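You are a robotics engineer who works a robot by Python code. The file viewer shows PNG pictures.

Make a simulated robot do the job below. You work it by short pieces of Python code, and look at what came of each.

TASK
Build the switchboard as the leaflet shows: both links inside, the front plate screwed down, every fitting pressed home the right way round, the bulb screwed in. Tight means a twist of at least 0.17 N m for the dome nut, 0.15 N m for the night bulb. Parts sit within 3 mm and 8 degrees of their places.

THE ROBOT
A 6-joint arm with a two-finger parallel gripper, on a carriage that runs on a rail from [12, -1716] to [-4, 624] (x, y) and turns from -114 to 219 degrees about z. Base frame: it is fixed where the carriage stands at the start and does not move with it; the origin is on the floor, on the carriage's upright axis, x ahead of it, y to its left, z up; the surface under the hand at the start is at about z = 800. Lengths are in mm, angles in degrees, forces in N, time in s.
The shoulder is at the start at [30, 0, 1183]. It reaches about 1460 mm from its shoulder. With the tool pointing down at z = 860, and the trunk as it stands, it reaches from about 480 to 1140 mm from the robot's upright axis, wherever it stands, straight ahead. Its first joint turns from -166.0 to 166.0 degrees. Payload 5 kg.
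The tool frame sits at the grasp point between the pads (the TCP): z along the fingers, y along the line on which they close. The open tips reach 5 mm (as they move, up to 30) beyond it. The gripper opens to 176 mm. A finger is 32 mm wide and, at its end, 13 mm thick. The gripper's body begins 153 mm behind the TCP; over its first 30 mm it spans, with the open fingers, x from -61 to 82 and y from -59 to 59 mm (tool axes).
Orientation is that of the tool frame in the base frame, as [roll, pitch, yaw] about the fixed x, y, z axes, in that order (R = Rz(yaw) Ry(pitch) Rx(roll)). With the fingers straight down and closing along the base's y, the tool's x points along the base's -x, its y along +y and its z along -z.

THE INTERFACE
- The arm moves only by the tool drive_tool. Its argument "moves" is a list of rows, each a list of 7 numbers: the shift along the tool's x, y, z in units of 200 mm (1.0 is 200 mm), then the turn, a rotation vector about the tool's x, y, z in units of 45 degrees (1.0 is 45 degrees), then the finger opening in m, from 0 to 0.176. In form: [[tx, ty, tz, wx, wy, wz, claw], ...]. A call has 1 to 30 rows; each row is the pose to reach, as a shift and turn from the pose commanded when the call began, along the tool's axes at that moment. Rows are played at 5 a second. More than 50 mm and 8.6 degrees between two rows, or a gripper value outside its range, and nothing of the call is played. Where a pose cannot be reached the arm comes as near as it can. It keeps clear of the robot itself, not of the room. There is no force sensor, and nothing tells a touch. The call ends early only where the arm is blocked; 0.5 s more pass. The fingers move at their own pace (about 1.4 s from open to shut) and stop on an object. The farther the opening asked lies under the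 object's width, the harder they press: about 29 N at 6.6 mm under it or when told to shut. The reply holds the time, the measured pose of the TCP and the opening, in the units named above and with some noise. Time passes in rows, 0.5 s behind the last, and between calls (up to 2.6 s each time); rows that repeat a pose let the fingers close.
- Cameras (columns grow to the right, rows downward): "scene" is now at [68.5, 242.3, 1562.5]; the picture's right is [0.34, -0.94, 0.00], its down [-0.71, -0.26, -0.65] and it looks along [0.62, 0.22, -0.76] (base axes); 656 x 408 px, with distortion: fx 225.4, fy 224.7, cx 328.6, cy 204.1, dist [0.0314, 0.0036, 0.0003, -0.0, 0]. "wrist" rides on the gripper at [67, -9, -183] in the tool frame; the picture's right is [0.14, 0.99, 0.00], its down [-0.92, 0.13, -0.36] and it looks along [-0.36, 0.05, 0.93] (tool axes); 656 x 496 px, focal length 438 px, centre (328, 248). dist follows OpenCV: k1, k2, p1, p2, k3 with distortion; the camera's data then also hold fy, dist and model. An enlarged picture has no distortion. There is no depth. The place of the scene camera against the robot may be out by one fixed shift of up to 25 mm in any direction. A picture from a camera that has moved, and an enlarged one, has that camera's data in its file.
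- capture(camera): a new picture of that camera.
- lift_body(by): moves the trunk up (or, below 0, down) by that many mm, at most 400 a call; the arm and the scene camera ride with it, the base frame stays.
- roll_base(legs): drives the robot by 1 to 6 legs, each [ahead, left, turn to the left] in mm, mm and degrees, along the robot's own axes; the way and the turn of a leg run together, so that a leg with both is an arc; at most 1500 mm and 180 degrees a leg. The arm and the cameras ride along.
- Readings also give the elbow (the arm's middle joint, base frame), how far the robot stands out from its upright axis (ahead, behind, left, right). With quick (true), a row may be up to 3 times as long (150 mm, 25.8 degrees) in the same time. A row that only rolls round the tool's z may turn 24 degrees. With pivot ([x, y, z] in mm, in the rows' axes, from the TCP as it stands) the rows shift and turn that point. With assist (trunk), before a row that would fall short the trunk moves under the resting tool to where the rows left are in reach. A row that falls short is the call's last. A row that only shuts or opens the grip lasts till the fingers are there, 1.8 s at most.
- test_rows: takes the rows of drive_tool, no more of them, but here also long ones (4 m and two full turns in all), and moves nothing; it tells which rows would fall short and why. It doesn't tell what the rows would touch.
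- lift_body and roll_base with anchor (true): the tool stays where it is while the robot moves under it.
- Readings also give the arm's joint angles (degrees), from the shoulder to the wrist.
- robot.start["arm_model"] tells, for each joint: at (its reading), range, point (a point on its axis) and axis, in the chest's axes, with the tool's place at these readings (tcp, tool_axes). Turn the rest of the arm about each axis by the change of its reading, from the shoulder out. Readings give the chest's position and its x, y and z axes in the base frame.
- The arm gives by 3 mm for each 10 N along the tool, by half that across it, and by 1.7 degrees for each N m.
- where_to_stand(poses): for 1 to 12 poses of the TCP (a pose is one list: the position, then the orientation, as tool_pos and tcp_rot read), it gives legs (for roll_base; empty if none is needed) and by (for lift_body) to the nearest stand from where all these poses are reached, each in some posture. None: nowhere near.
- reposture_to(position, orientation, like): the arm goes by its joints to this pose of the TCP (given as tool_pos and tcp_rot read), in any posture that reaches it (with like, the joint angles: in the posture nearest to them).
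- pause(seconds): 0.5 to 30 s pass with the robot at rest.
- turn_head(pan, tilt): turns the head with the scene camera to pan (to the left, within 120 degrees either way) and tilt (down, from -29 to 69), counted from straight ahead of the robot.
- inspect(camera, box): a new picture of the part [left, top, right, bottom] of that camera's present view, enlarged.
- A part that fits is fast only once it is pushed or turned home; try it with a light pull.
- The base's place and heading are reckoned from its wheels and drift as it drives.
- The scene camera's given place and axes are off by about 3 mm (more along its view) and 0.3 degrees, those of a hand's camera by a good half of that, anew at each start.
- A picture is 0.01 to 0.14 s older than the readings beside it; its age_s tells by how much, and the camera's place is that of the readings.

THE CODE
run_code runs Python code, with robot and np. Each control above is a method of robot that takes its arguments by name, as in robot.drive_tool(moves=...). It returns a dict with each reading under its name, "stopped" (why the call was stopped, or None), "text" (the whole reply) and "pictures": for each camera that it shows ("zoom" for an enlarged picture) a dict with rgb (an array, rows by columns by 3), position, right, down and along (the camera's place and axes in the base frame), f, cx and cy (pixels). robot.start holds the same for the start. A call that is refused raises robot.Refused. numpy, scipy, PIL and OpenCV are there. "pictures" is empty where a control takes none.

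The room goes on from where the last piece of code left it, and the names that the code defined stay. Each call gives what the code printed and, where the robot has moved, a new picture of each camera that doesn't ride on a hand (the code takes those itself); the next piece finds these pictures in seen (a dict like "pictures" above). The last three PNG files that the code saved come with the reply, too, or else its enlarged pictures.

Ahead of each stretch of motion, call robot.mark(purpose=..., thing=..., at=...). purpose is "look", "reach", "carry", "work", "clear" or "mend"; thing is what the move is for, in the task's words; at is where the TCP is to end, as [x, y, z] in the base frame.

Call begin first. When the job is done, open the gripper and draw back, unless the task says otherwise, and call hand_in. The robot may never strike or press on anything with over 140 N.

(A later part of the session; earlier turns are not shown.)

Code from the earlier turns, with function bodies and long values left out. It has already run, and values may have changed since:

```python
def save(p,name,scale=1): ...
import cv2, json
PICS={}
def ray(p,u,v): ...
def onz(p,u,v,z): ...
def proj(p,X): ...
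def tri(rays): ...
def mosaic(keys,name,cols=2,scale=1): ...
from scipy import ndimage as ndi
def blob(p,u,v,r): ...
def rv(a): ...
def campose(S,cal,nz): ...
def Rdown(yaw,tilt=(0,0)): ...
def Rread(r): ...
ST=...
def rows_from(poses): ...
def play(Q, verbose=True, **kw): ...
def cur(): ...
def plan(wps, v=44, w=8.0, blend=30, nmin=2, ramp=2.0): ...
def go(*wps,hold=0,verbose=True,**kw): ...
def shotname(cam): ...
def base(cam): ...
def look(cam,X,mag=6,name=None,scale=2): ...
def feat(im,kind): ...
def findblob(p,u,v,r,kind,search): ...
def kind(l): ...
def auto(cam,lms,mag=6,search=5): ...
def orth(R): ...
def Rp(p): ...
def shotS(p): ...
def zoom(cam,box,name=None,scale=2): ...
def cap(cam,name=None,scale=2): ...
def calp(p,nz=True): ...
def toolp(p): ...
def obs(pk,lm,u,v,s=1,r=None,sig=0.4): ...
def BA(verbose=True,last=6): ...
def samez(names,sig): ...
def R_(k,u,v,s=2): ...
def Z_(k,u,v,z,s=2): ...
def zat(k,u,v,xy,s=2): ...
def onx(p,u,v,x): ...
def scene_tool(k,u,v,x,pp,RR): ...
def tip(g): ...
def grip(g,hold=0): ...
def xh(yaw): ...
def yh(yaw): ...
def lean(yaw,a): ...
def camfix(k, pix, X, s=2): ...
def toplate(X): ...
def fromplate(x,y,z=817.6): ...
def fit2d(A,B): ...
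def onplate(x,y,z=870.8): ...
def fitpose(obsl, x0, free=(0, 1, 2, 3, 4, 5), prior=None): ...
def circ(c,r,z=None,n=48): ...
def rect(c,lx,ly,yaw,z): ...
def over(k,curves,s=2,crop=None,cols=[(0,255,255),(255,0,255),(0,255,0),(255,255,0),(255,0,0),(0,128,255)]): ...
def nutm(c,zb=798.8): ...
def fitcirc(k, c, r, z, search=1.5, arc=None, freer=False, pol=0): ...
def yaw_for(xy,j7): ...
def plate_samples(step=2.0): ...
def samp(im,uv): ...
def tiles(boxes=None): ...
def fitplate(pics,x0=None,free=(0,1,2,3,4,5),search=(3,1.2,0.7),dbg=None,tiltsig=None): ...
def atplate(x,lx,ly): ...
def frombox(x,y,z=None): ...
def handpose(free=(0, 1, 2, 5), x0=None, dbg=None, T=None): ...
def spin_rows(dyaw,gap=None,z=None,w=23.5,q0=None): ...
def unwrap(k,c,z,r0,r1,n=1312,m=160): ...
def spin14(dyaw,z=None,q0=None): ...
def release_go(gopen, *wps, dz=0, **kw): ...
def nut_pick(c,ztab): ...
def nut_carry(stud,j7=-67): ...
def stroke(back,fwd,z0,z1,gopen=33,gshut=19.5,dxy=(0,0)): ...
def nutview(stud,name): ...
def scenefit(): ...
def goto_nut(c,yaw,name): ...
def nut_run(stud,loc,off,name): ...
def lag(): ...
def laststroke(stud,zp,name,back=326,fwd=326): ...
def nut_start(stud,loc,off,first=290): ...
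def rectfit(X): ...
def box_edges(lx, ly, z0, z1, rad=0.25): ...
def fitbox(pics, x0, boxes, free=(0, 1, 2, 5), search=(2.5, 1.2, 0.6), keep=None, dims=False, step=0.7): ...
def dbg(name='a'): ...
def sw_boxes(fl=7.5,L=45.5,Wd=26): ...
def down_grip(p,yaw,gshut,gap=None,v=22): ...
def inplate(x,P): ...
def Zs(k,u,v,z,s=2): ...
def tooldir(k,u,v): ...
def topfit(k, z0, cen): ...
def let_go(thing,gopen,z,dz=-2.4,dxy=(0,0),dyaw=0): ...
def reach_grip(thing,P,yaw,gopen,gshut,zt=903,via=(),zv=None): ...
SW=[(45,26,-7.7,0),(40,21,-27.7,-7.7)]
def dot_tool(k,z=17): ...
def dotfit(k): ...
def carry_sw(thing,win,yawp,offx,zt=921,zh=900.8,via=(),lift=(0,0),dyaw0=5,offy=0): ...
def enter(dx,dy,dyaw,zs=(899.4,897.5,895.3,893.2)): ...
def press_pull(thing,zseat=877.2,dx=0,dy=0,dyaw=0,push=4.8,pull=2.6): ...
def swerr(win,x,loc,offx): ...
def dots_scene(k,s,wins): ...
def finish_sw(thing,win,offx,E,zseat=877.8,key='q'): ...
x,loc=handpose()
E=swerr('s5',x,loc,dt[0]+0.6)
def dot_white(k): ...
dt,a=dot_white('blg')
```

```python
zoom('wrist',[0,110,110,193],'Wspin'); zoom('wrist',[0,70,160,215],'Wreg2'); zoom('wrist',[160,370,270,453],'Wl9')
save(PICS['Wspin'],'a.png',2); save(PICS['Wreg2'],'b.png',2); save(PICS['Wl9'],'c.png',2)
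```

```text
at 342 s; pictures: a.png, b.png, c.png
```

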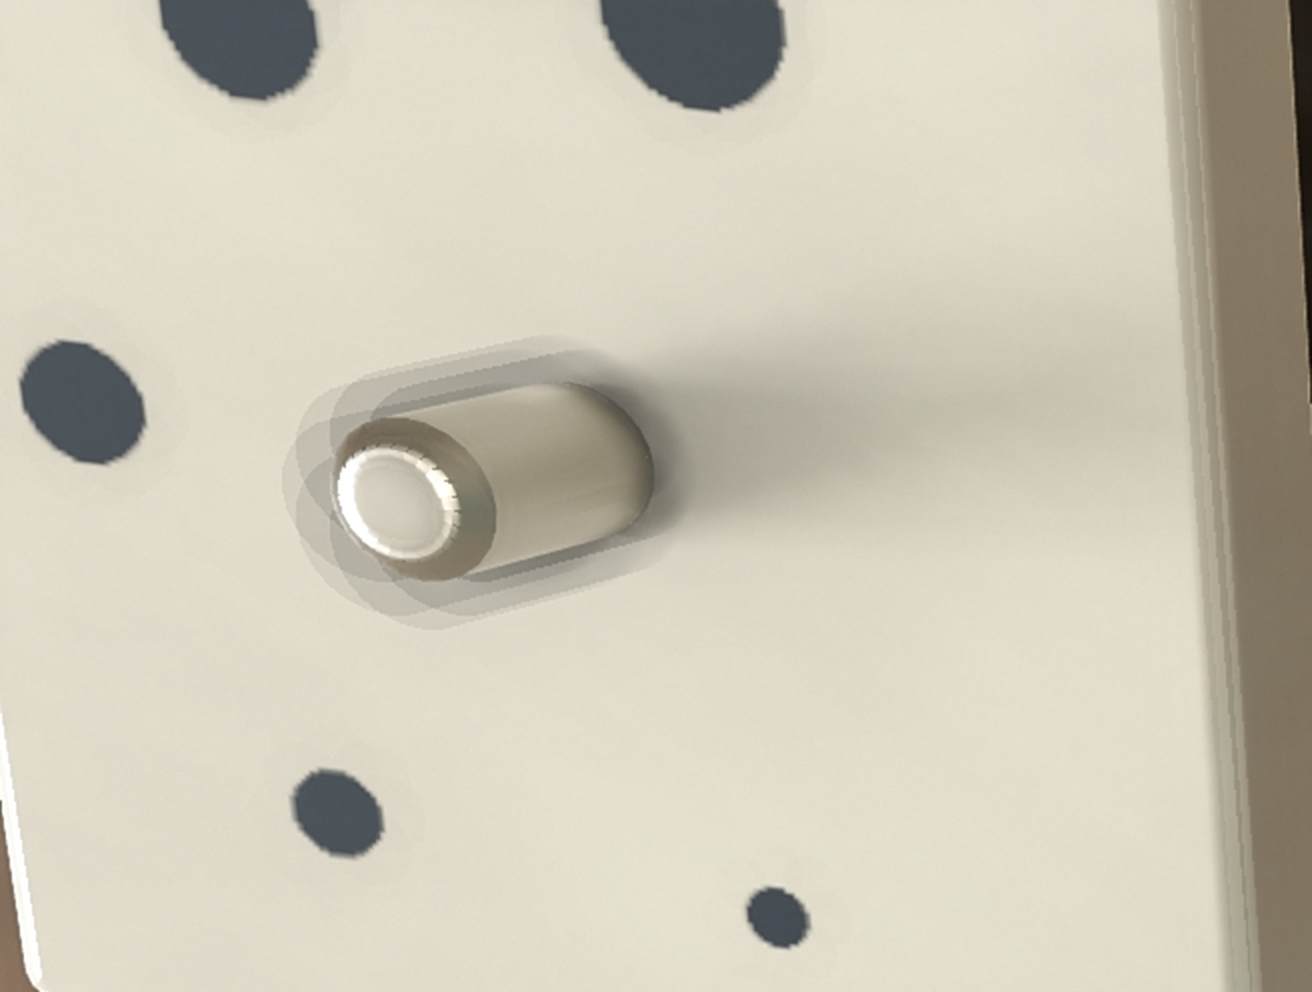

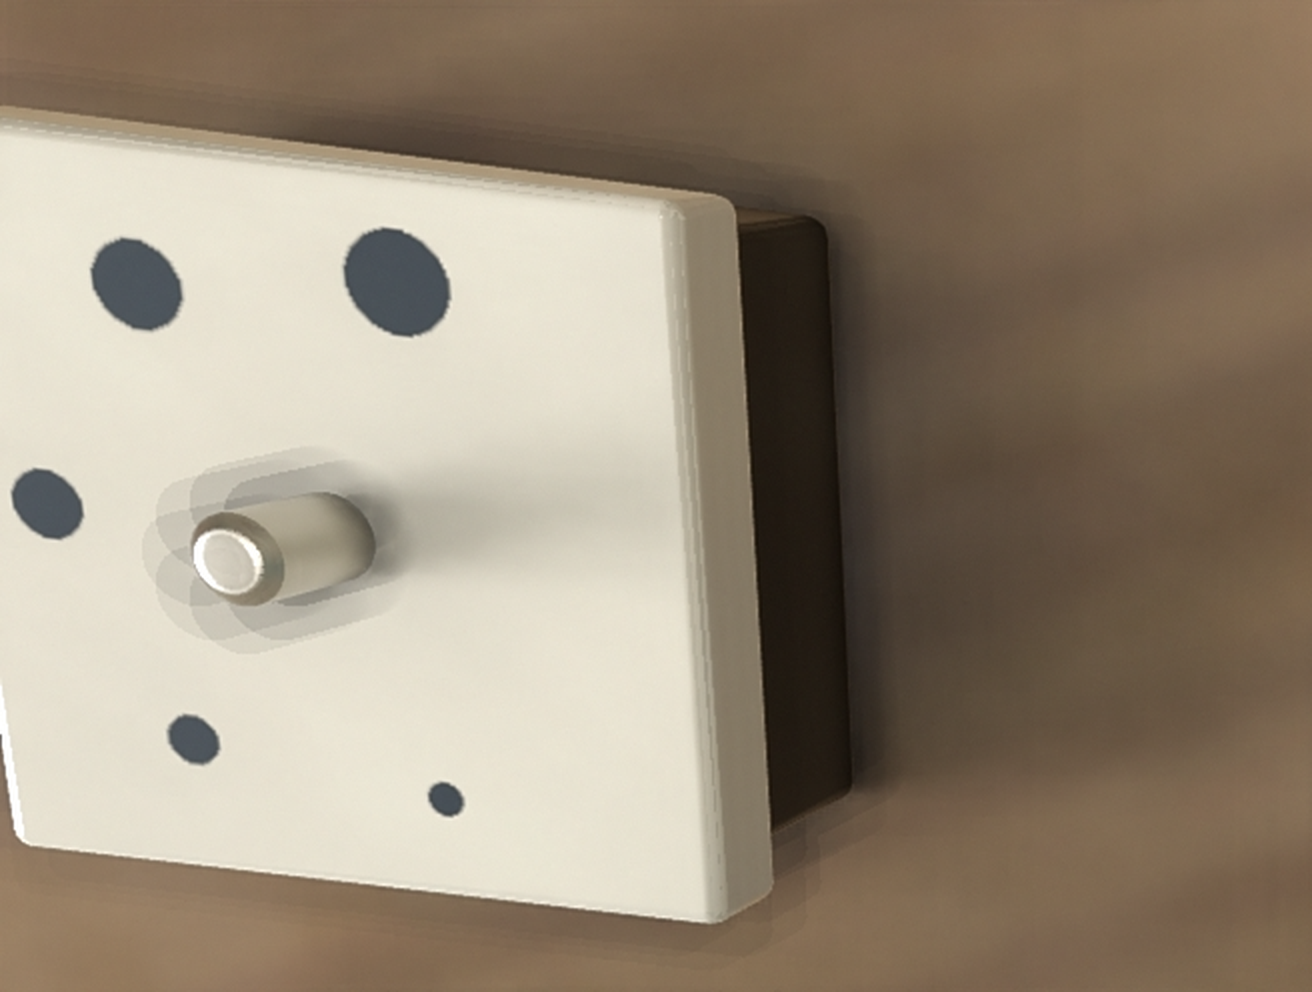

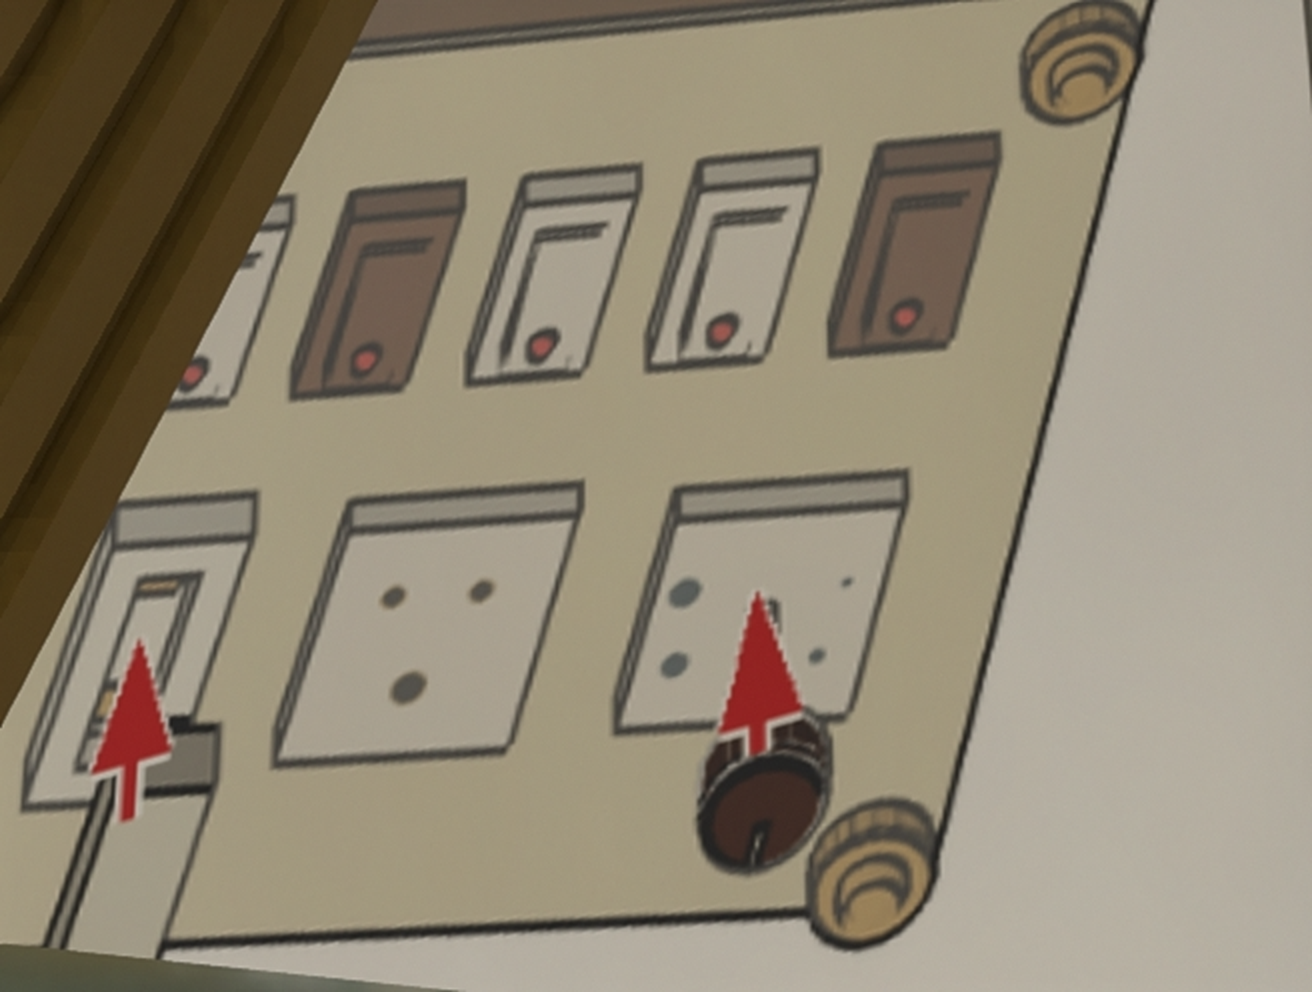

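```python
BOX=np.array([691.9,429.1,846.4])
carry_sw('blue switch','s6',90.0,dt[0]+0.6,zt=922,zh=901.0)
x,loc=handpose()
look('wrist',ST['p']+[0,0,-32],4.5,'blp'); dt,a=dot_white('blp'); print(dt,a)
E=swerr('s6',x,loc,dt[0]+0.6)
```

```text
t 345.7 cmd [642.01 349.39 901.    90.    41.  ] err [-2.01 -0.89  1.4 ] rot [-0.  -0.   0.1] gap 44.5 j7 85.5 
plate as seen [693.33 429.08 846.83   0.     0.     0.06] 275 0.025 | TCP on plate [-51.41 -79.63  54.17]
[-1.01  9.12 17.  ] 2278
correction [1.41 0.05] yaw 0.06093214337829522
at 346 s; pictures: scene, blp.png
```

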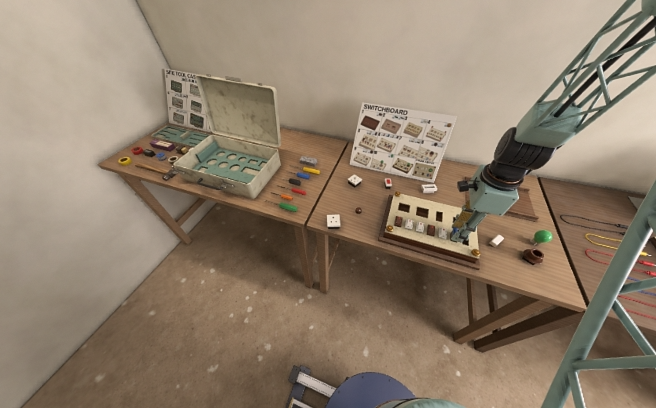

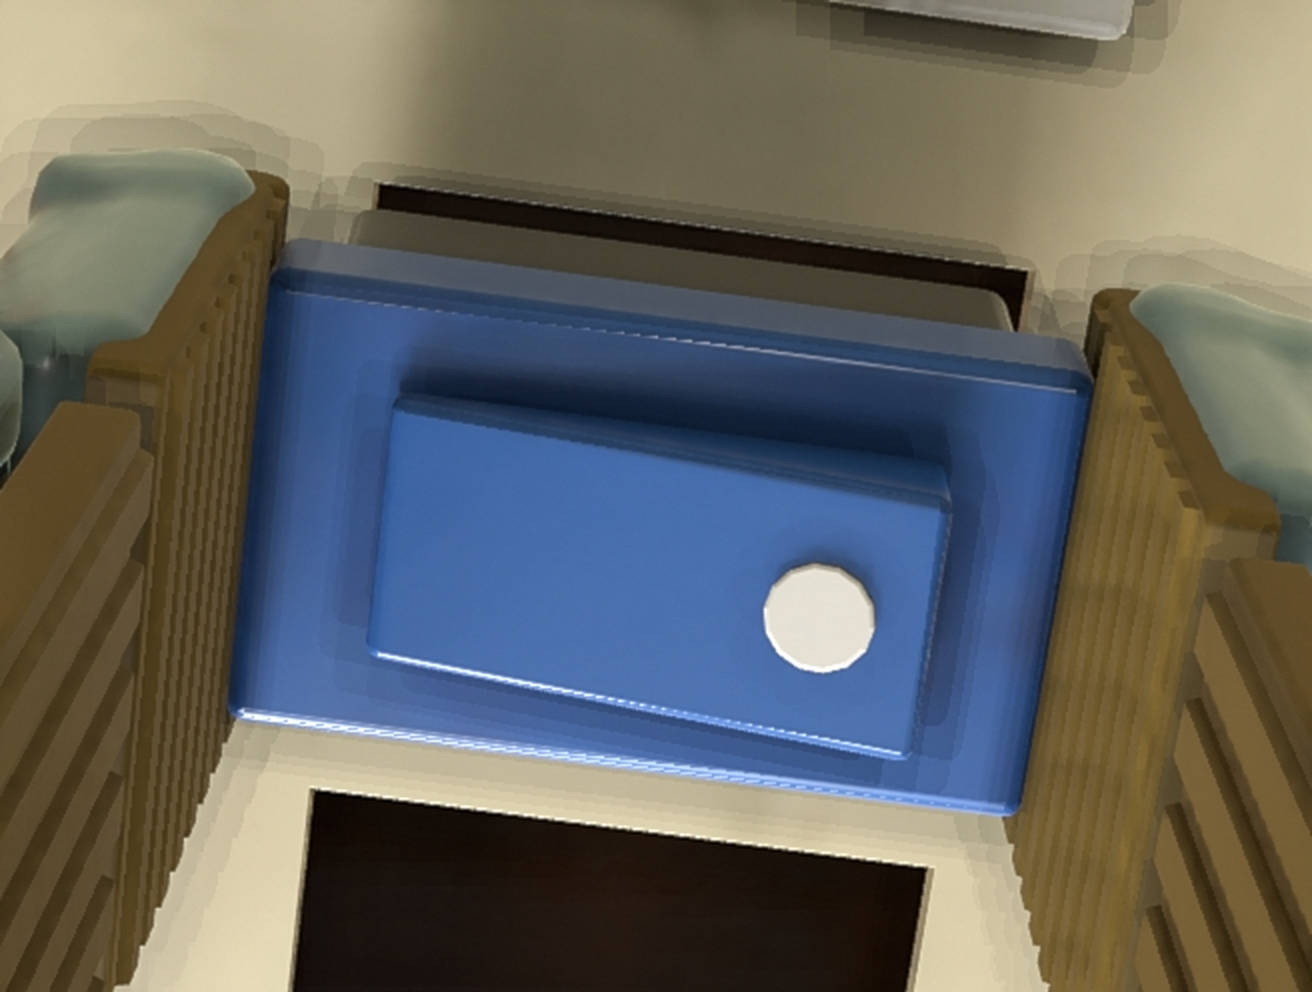

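```python
finish_sw('blue switch','s6',dt[0]+0.6,E,zseat=877.4)
look('wrist',ST['p']+[0,0,-32],4.5,'blr'); print(dot_white('blr'))
look('scene',[881,625,820],6,'Sind'); print(fitbox(['Sind'],[881.2,625.5,826.6,0,0,18.6],SW,free=(0,1,5)))
# is the red lens centred on its flange?
r=fitbox(['Wind2'],[881.3,625.8,827.4,0,0,18.66],SW,free=(0,1,5))[0]; print(r)
for uv,z in (((585,536),r[2]),((610,847),r[2]+2),((610,847),r[2]+3),((610,847),r[2]+4)):
    P=Zs('Wind2',*uv,z); print(uv,z-r[2],rv([0,0,r[5]]).T@(P-r[:3]))
```

```text
t 346.9 cmd [643.   349.43 893.2   90.04  41.  ] err [-0.5  -0.63  0.9 ] rot [0.1  0.   0.06] gap 44.5 j7 85.2 
plate as seen [692.44 429.35 845.9    0.     0.     0.15] 240 0.032 | TCP on plate [-49.65 -79.8   47.3 ]
correction [-0.35  0.21] yaw 0.10526110134675548
t 348.2 cmd [642.79 349.55 872.6   90.04  41.  ] err [-0.09  0.35  6.3 ] rot [ 0.   -0.1   0.06] gap 44.5 j7 85.5 
plate as seen [692.23 429.3  841.19   0.     0.     0.11] 253 0.022 | TCP on plate [-49.59 -79.65  31.41]
t 348.8 cmd [642.79 349.55 880.    90.04  41.  ] err [-0.09  0.35 -1.1 ] rot [ 0.   -0.1   0.06] gap 44.5 j7 85.4 
plate as seen [692.27 429.26 848.58   0.     0.     0.09] 253 0.022 | TCP on plate [-49.61 -79.63  31.42]
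rise on pull 0.01 push mm 5.21 pull mm 2.18
(array([-0.98,  9.12, 17.  ]), np.int32(2307))
(array([880.84, 625.18, 826.6 ,   0.  ,   0.  ,  19.08]), 247, 0.314)
[881.62 625.91 827.4    0.     0.    18.71]
(585, 536) 0.0 [-12.55  -0.63   0.  ]
(610, 847) 2.0 [15.13 -0.36  2.  ]
(610, 847) 3.0 [14.11 -0.01  3.  ]
(610, 847) 4.0 [13.1   0.33  4.  ]
at 349 s; pictures: scene, blr.png, Sind.png
```

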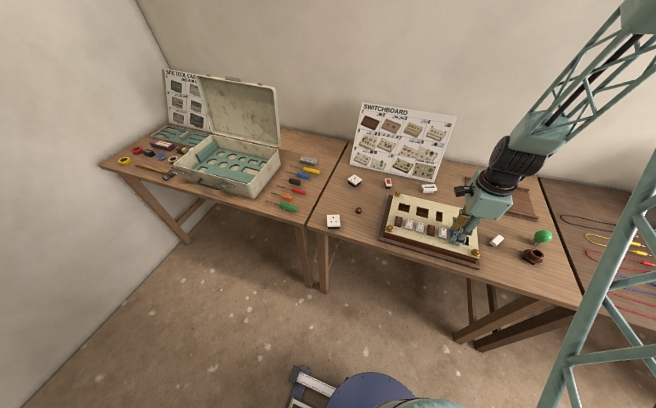

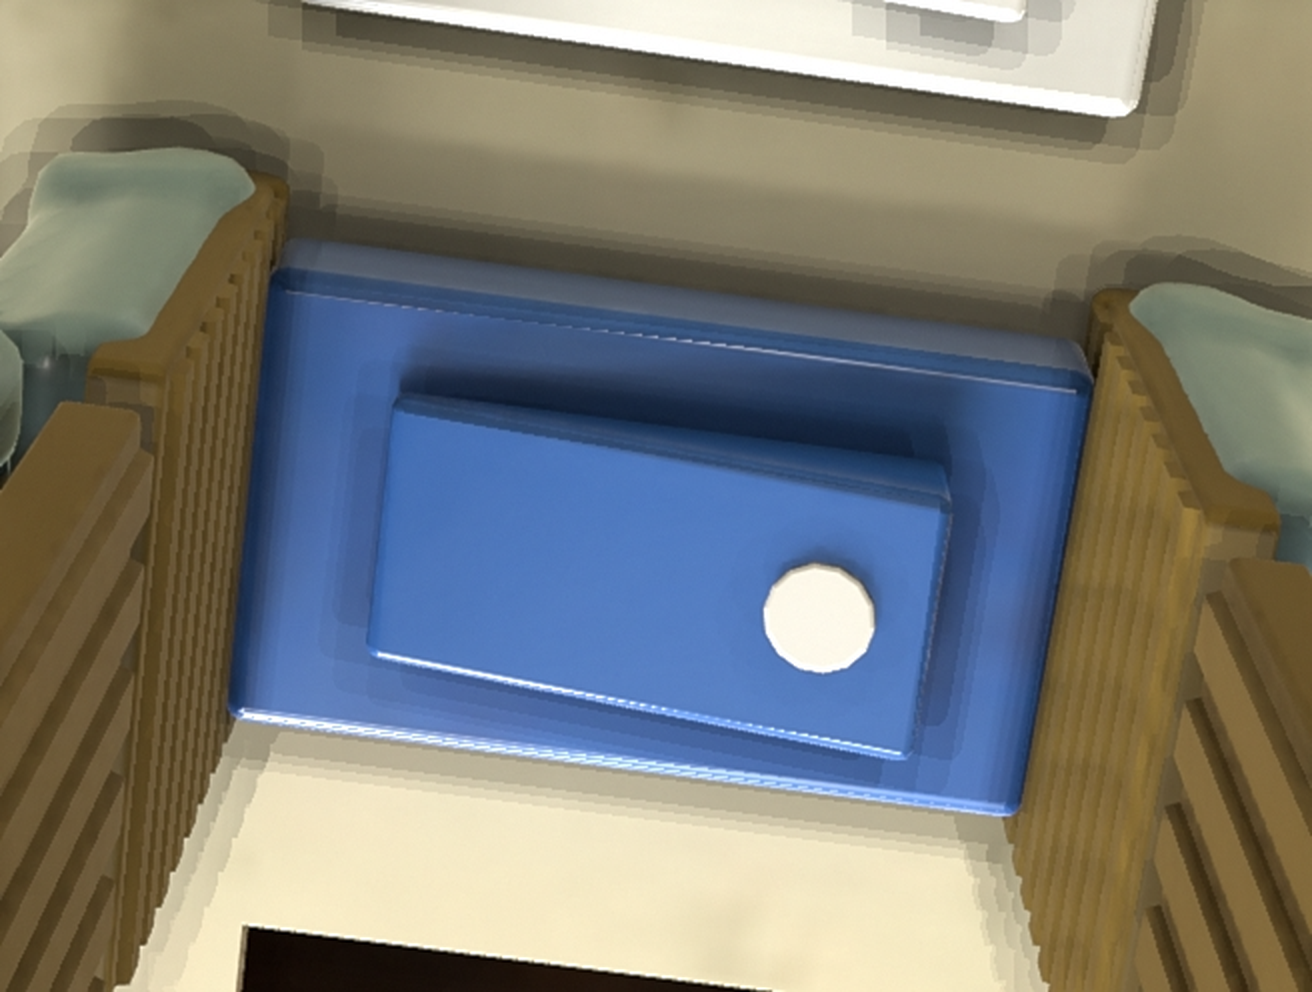

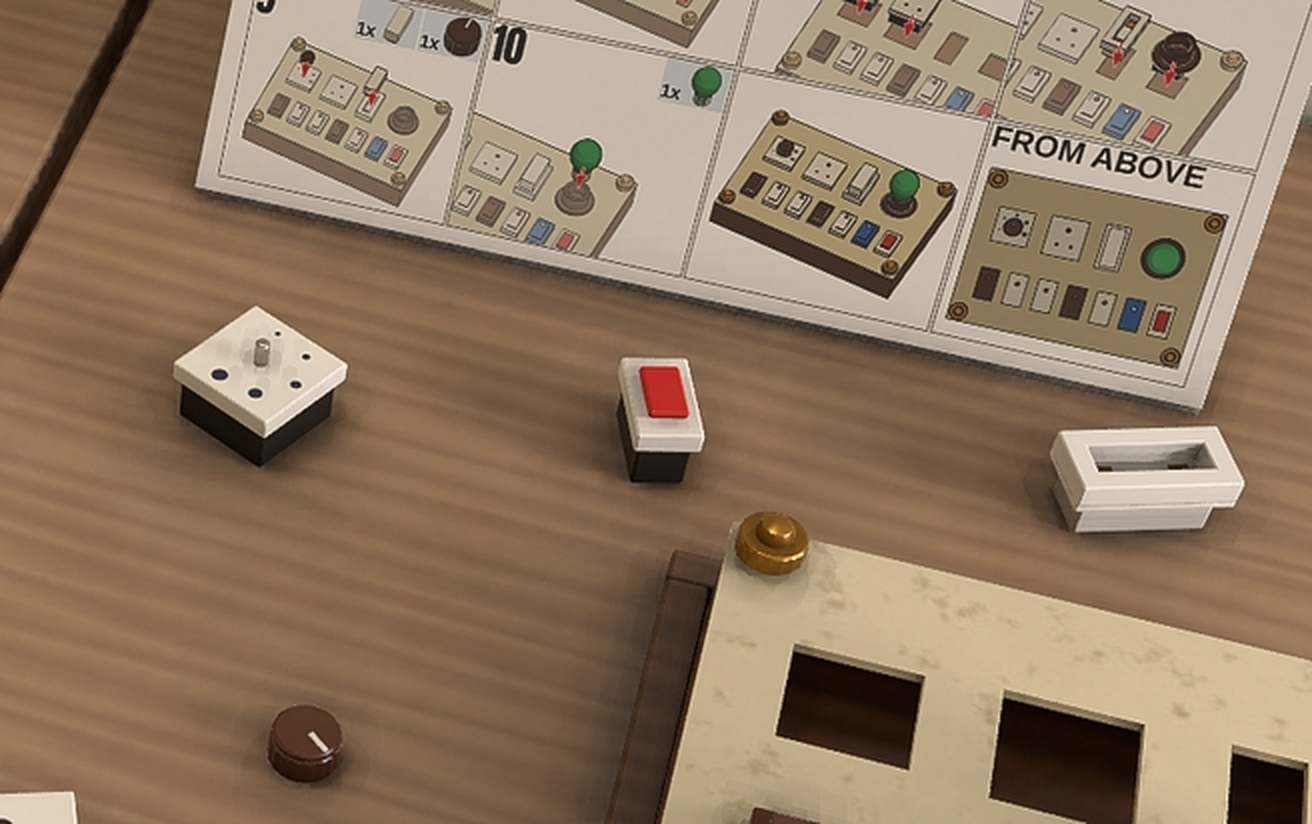

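```python
let_go('blue switch',55,901,dz=-2.1)
P=np.array([881.2,625.5,848.8])+3.5*xh(108.8)
reach_grip('indicator',P,108.8,57,41,zt=904)
look('wrist',ST['p']+[0,0,-32]-3.5*xh(108.8),4.5,'ing'); cap('wrist','w_now');
```

```text
t 350.5 cmd [642.79 349.55 901.    90.04  55.  ] err [ 0.41 -0.55 -0.3 ] rot [ 0.1  -0.1   0.06] gap 55.1 j7 85.3 
t 354.1 cmd [880.07 628.81 848.8  108.8   41.  ] err [ 1.13 -0.81  0.7 ] rot [ 0.09  0.03 -0.  ] gap 45.2 j7 86.4
at 354 s; pictures: scene, ing.png, w_now.png
```

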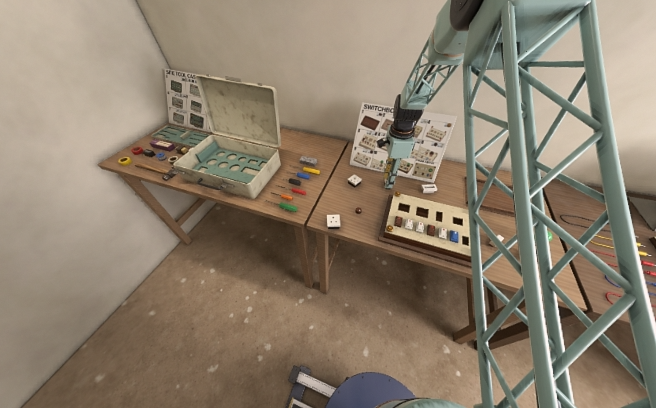

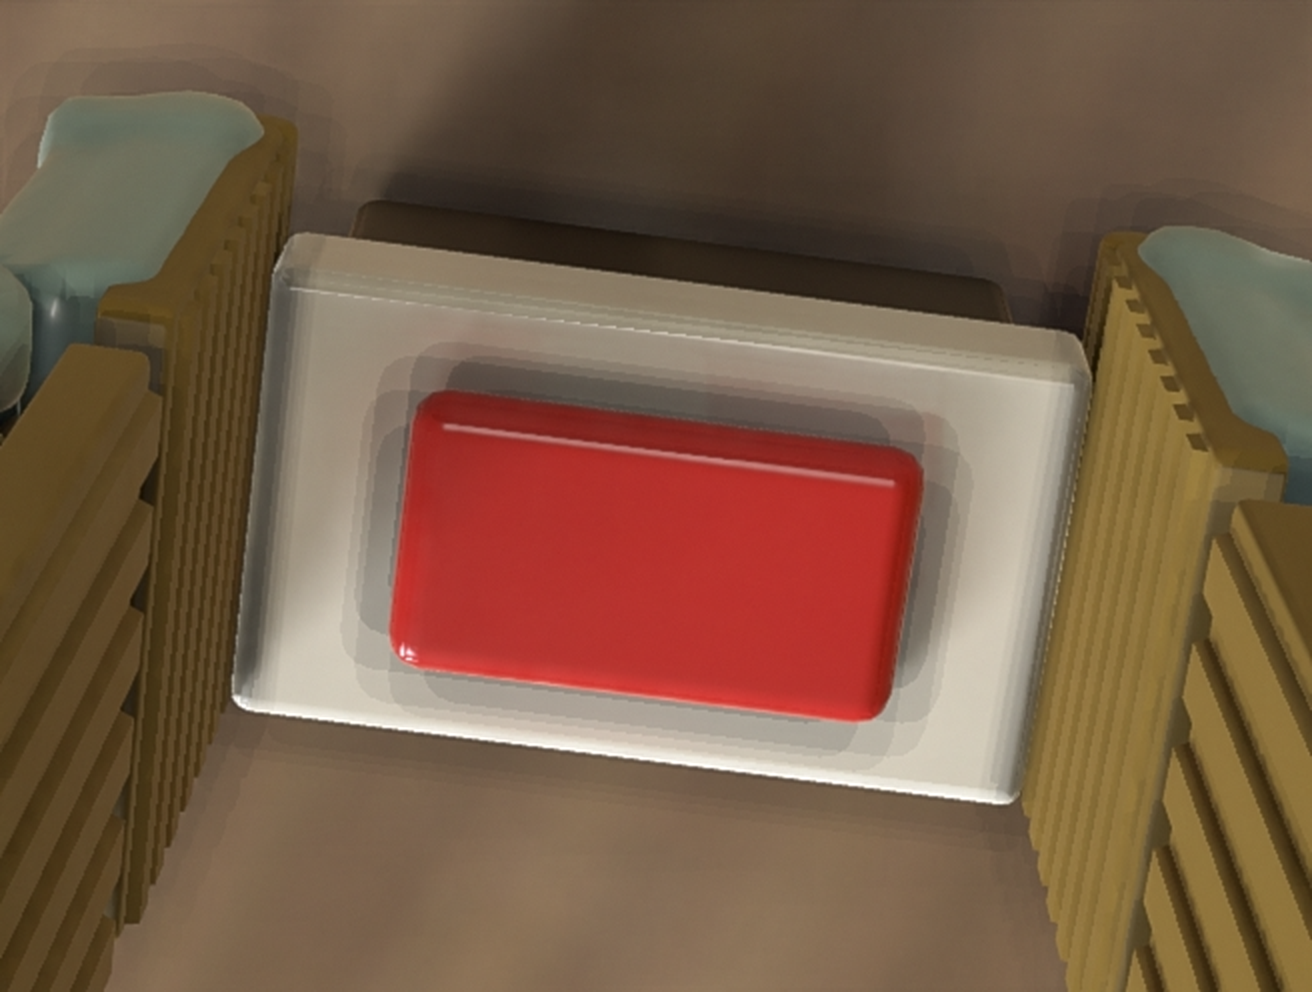

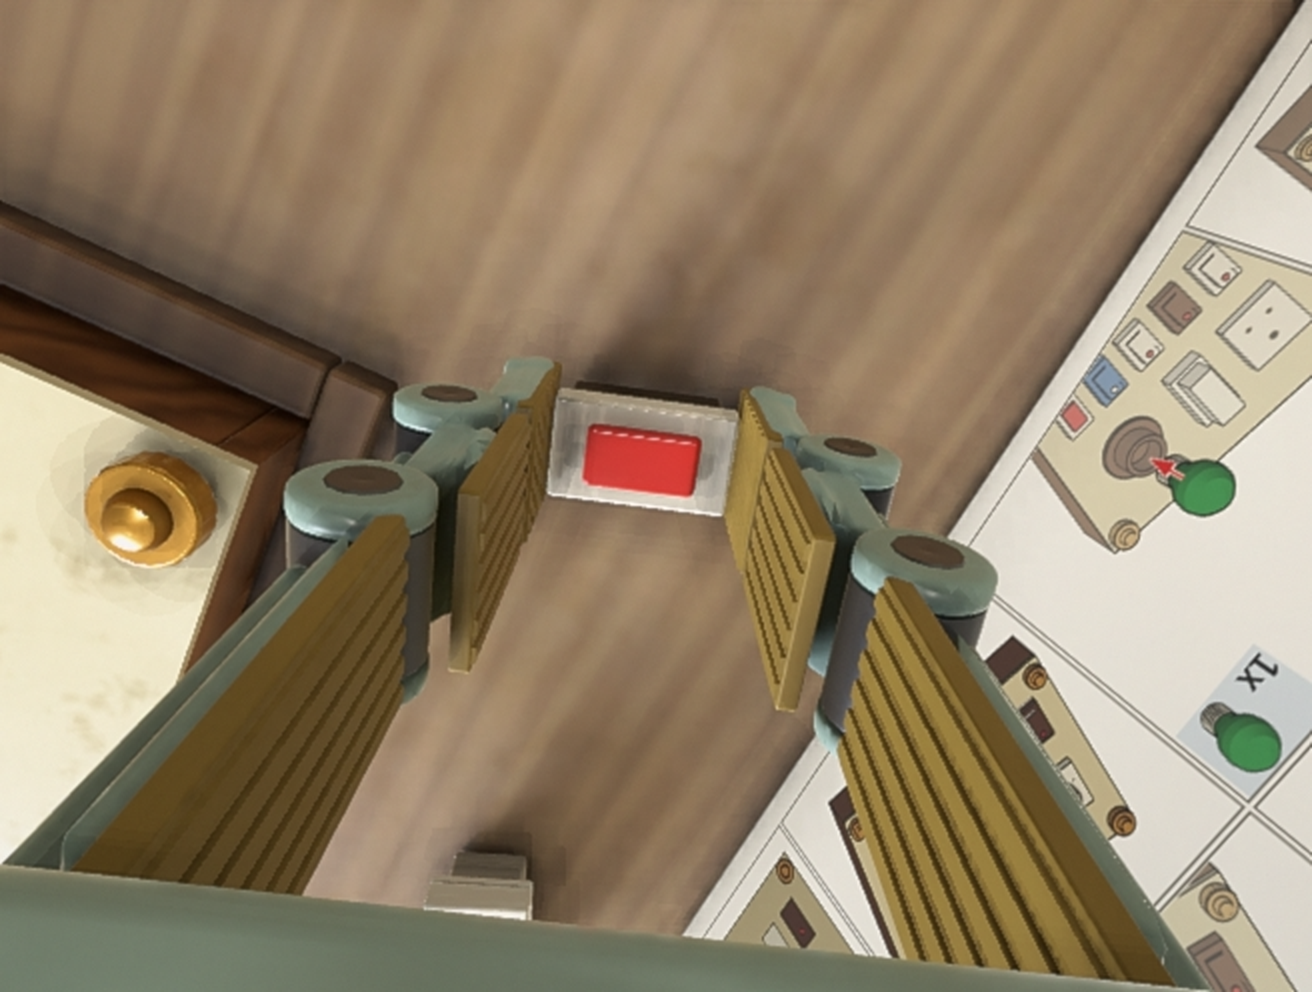

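```python
def tl(k,u,v,z):
    o,d=tooldir(k,u/2,v/2); return o+d*(z-o[2])/d[2]
def edgex(k,z,x0,ys=np.linspace(-12,12,13),sr=1.5,pol=0,ax=0):
    # place of an edge (along tool axis ax) at tool depth z
    p=PICS[k]; q=toolp(p); im=np.asarray(p['rgb']).astype(np.float32); o=np.arange(-sr,sr+1e-6,0.04); out=[]
    for y in ys:
        P=np.c_[x0+o,np.full(len(o),y),np.full(len(o),z)]
        if ax: P=P[:,[1,0,2]]
        pr=samp(im,proj(q,P)[None])[0]; G=ndi.gaussian_filter1d(np.sqrt(pr+1),3,axis=0,order=1)
        g=np.linalg.norm(G,axis=1) if pol==0 else pol*G.sum(1); out.append(x0+o[5+np.argmax(g[5:-5])])
    return round(float(np.median(out)),2),round(float(np.degrees(np.polyfit(ys,out,1)[0])),2)
for k,x0 in (('w2g',1.35),('w1g',0.15),('w3g',0.17),('ing',-3.5)):
    print(k,edgex(k,31.3,x0+13,pol=-1),edgex(k,23.5,x0-13,pol=1))
a=edgex('ing',31.3,9.5,pol=-1)[0]; b=edgex('ing',23.5,-16.5,pol=1)[0]
a0=edgex('w2g',31.3,14.3,pol=-1)[0]; b0=edgex('w2g',23.5,-11.6,pol=1)[0]
offx=1.35+(a+b-a0-b0)/2; print(offx)
zoom('wrist',[505,105,656,280],'Wl10')
BOX=np.array([692.3,429.3,846.4])
carry_sw('indicator','s7',90.0,offx,zt=922,zh=901.0)
x,loc=handpose()
look('wrist',ST['p']+[0,-3.5,-32],4.5,'inp')
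E=swerr('s7',x,loc,offx)
```

```text
w2g (14.09, -0.34) (-11.83, -0.28)
w1g (13.21, -0.18) (-12.59, -0.18)
w3g (12.87, -0.1) (-12.97, -0.03)
ing (9.52, 0.16) (-16.44, 0.19)
-3.2399999999999998
t 357.1 cmd [642.47 312.47 901.    90.    41.  ] err [ 0.73 -0.27  1.6 ] rot [-0.1 -0.   0.1] gap 45.2 j7 82.5 
plate as seen [691.99 428.86 846.59   0.     0.     0.05] 235 0.015 | TCP on plate [ -49.62 -116.35   54.41]
correction [-0.38 -0.41] yaw 0.048056093675967304
at 357 s; pictures: scene, Wl10.png, inp.png
```

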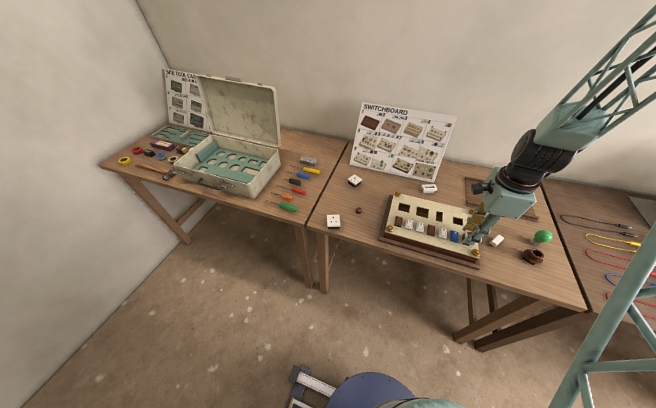

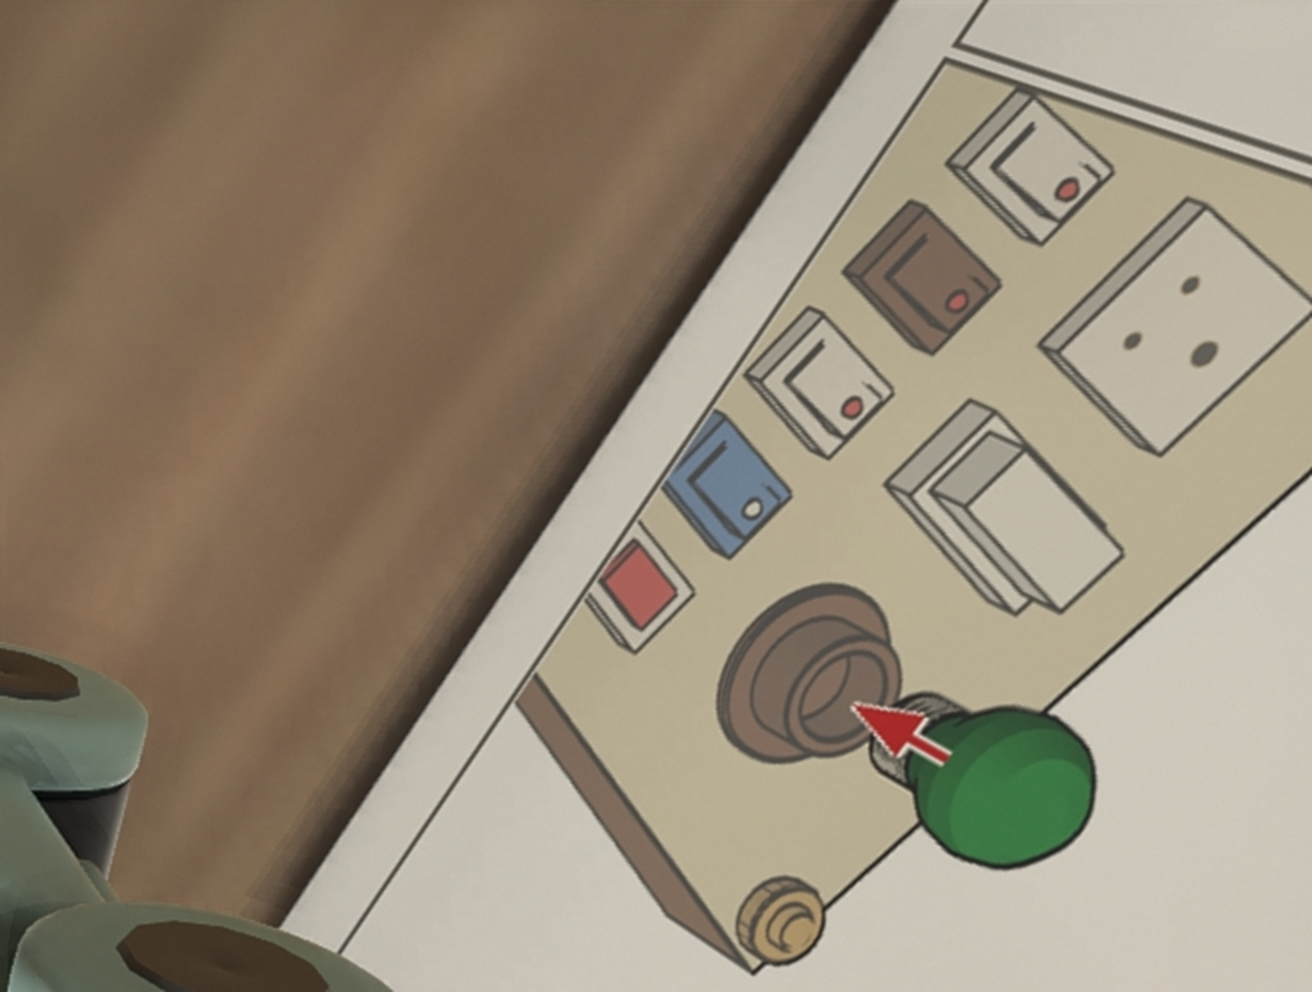

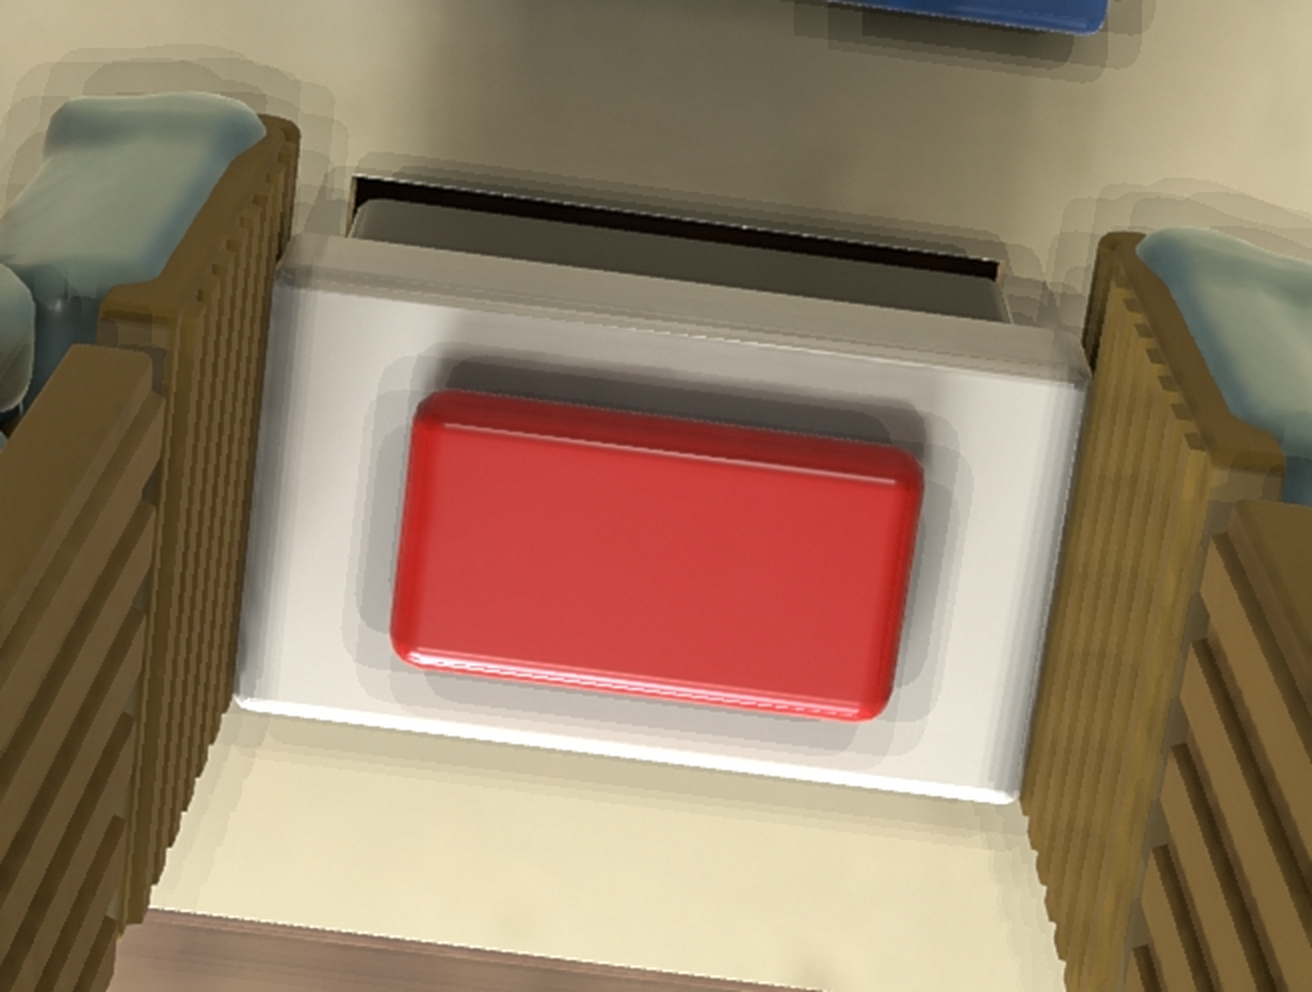

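```python
finish_sw('indicator','s7',offx,E,zseat=877.5)
look('wrist',ST['p']+[0,-3.5,-32],4.5,'inr'); print(edgex('inr',23.5,-16.5,pol=1)); cap('wrist','w_now')
look('scene',[845,778,820],6,'Sreg')
REG=[(49,49,-7.7,0),(44,44,-27.7,-7.7)]
print(fitbox(['Sreg'],[845.7,778,826.6,0,0,-116.5],REG,free=(0,1,5),dims=True))
print(fitbox(['Wreg2'],[845.7,778,826.6,0,0,-116.5],REG,free=(0,1,2,5),dims=True)); dbg('a')
```

```text
t 358.2 cmd [642.2  312.18 893.2   90.03  41.  ] err [ 0.4  -1.58  0.7 ] rot [ 0.   -0.1  -0.03] gap 45.2 j7 82.1 
plate as seen [691.92 429.49 846.1    0.     0.     0.14] 240 0.028 | TCP on plate [ -49.99 -117.18   47.1 ]
correction [-0.    0.42] yaw 0.10379278565008576
t 359.6 cmd [642.2  312.44 872.7   90.03  41.  ] err [ 0.3  -0.94  5.9 ] rot [-0.   -0.    0.07] gap 45.2 j7 82.3 
plate as seen [691.74 429.39 841.27   0.     0.     0.08] 217 0.015 | TCP on plate [ -49.7  -116.88   31.43]
t 360.3 cmd [642.2  312.44 880.1   90.03  41.  ] err [ 0.3  -0.94 -1.5 ] rot [-0.   -0.    0.07] gap 45.2 j7 82.3 
plate as seen [691.73 429.39 848.64   0.     0.     0.09] 217 0.014 | TCP on plate [ -49.7  -116.87   31.46]
rise on pull 0.03 push mm 5.13 pull mm 2.24
(-16.4, 0.11)
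(array([ 845.94,  777.92,  826.6 ,    0.  ,    0.  , -116.07,    0.76,    1.05]), 364, 0.031)
(array([ 846.32,  777.92,  823.04,    0.  ,    0.  , -116.23,    0.51,    1.37]), 250, 0.012)
at 360 s; pictures: scene, w_now.png, Sreg.png, a.png
```

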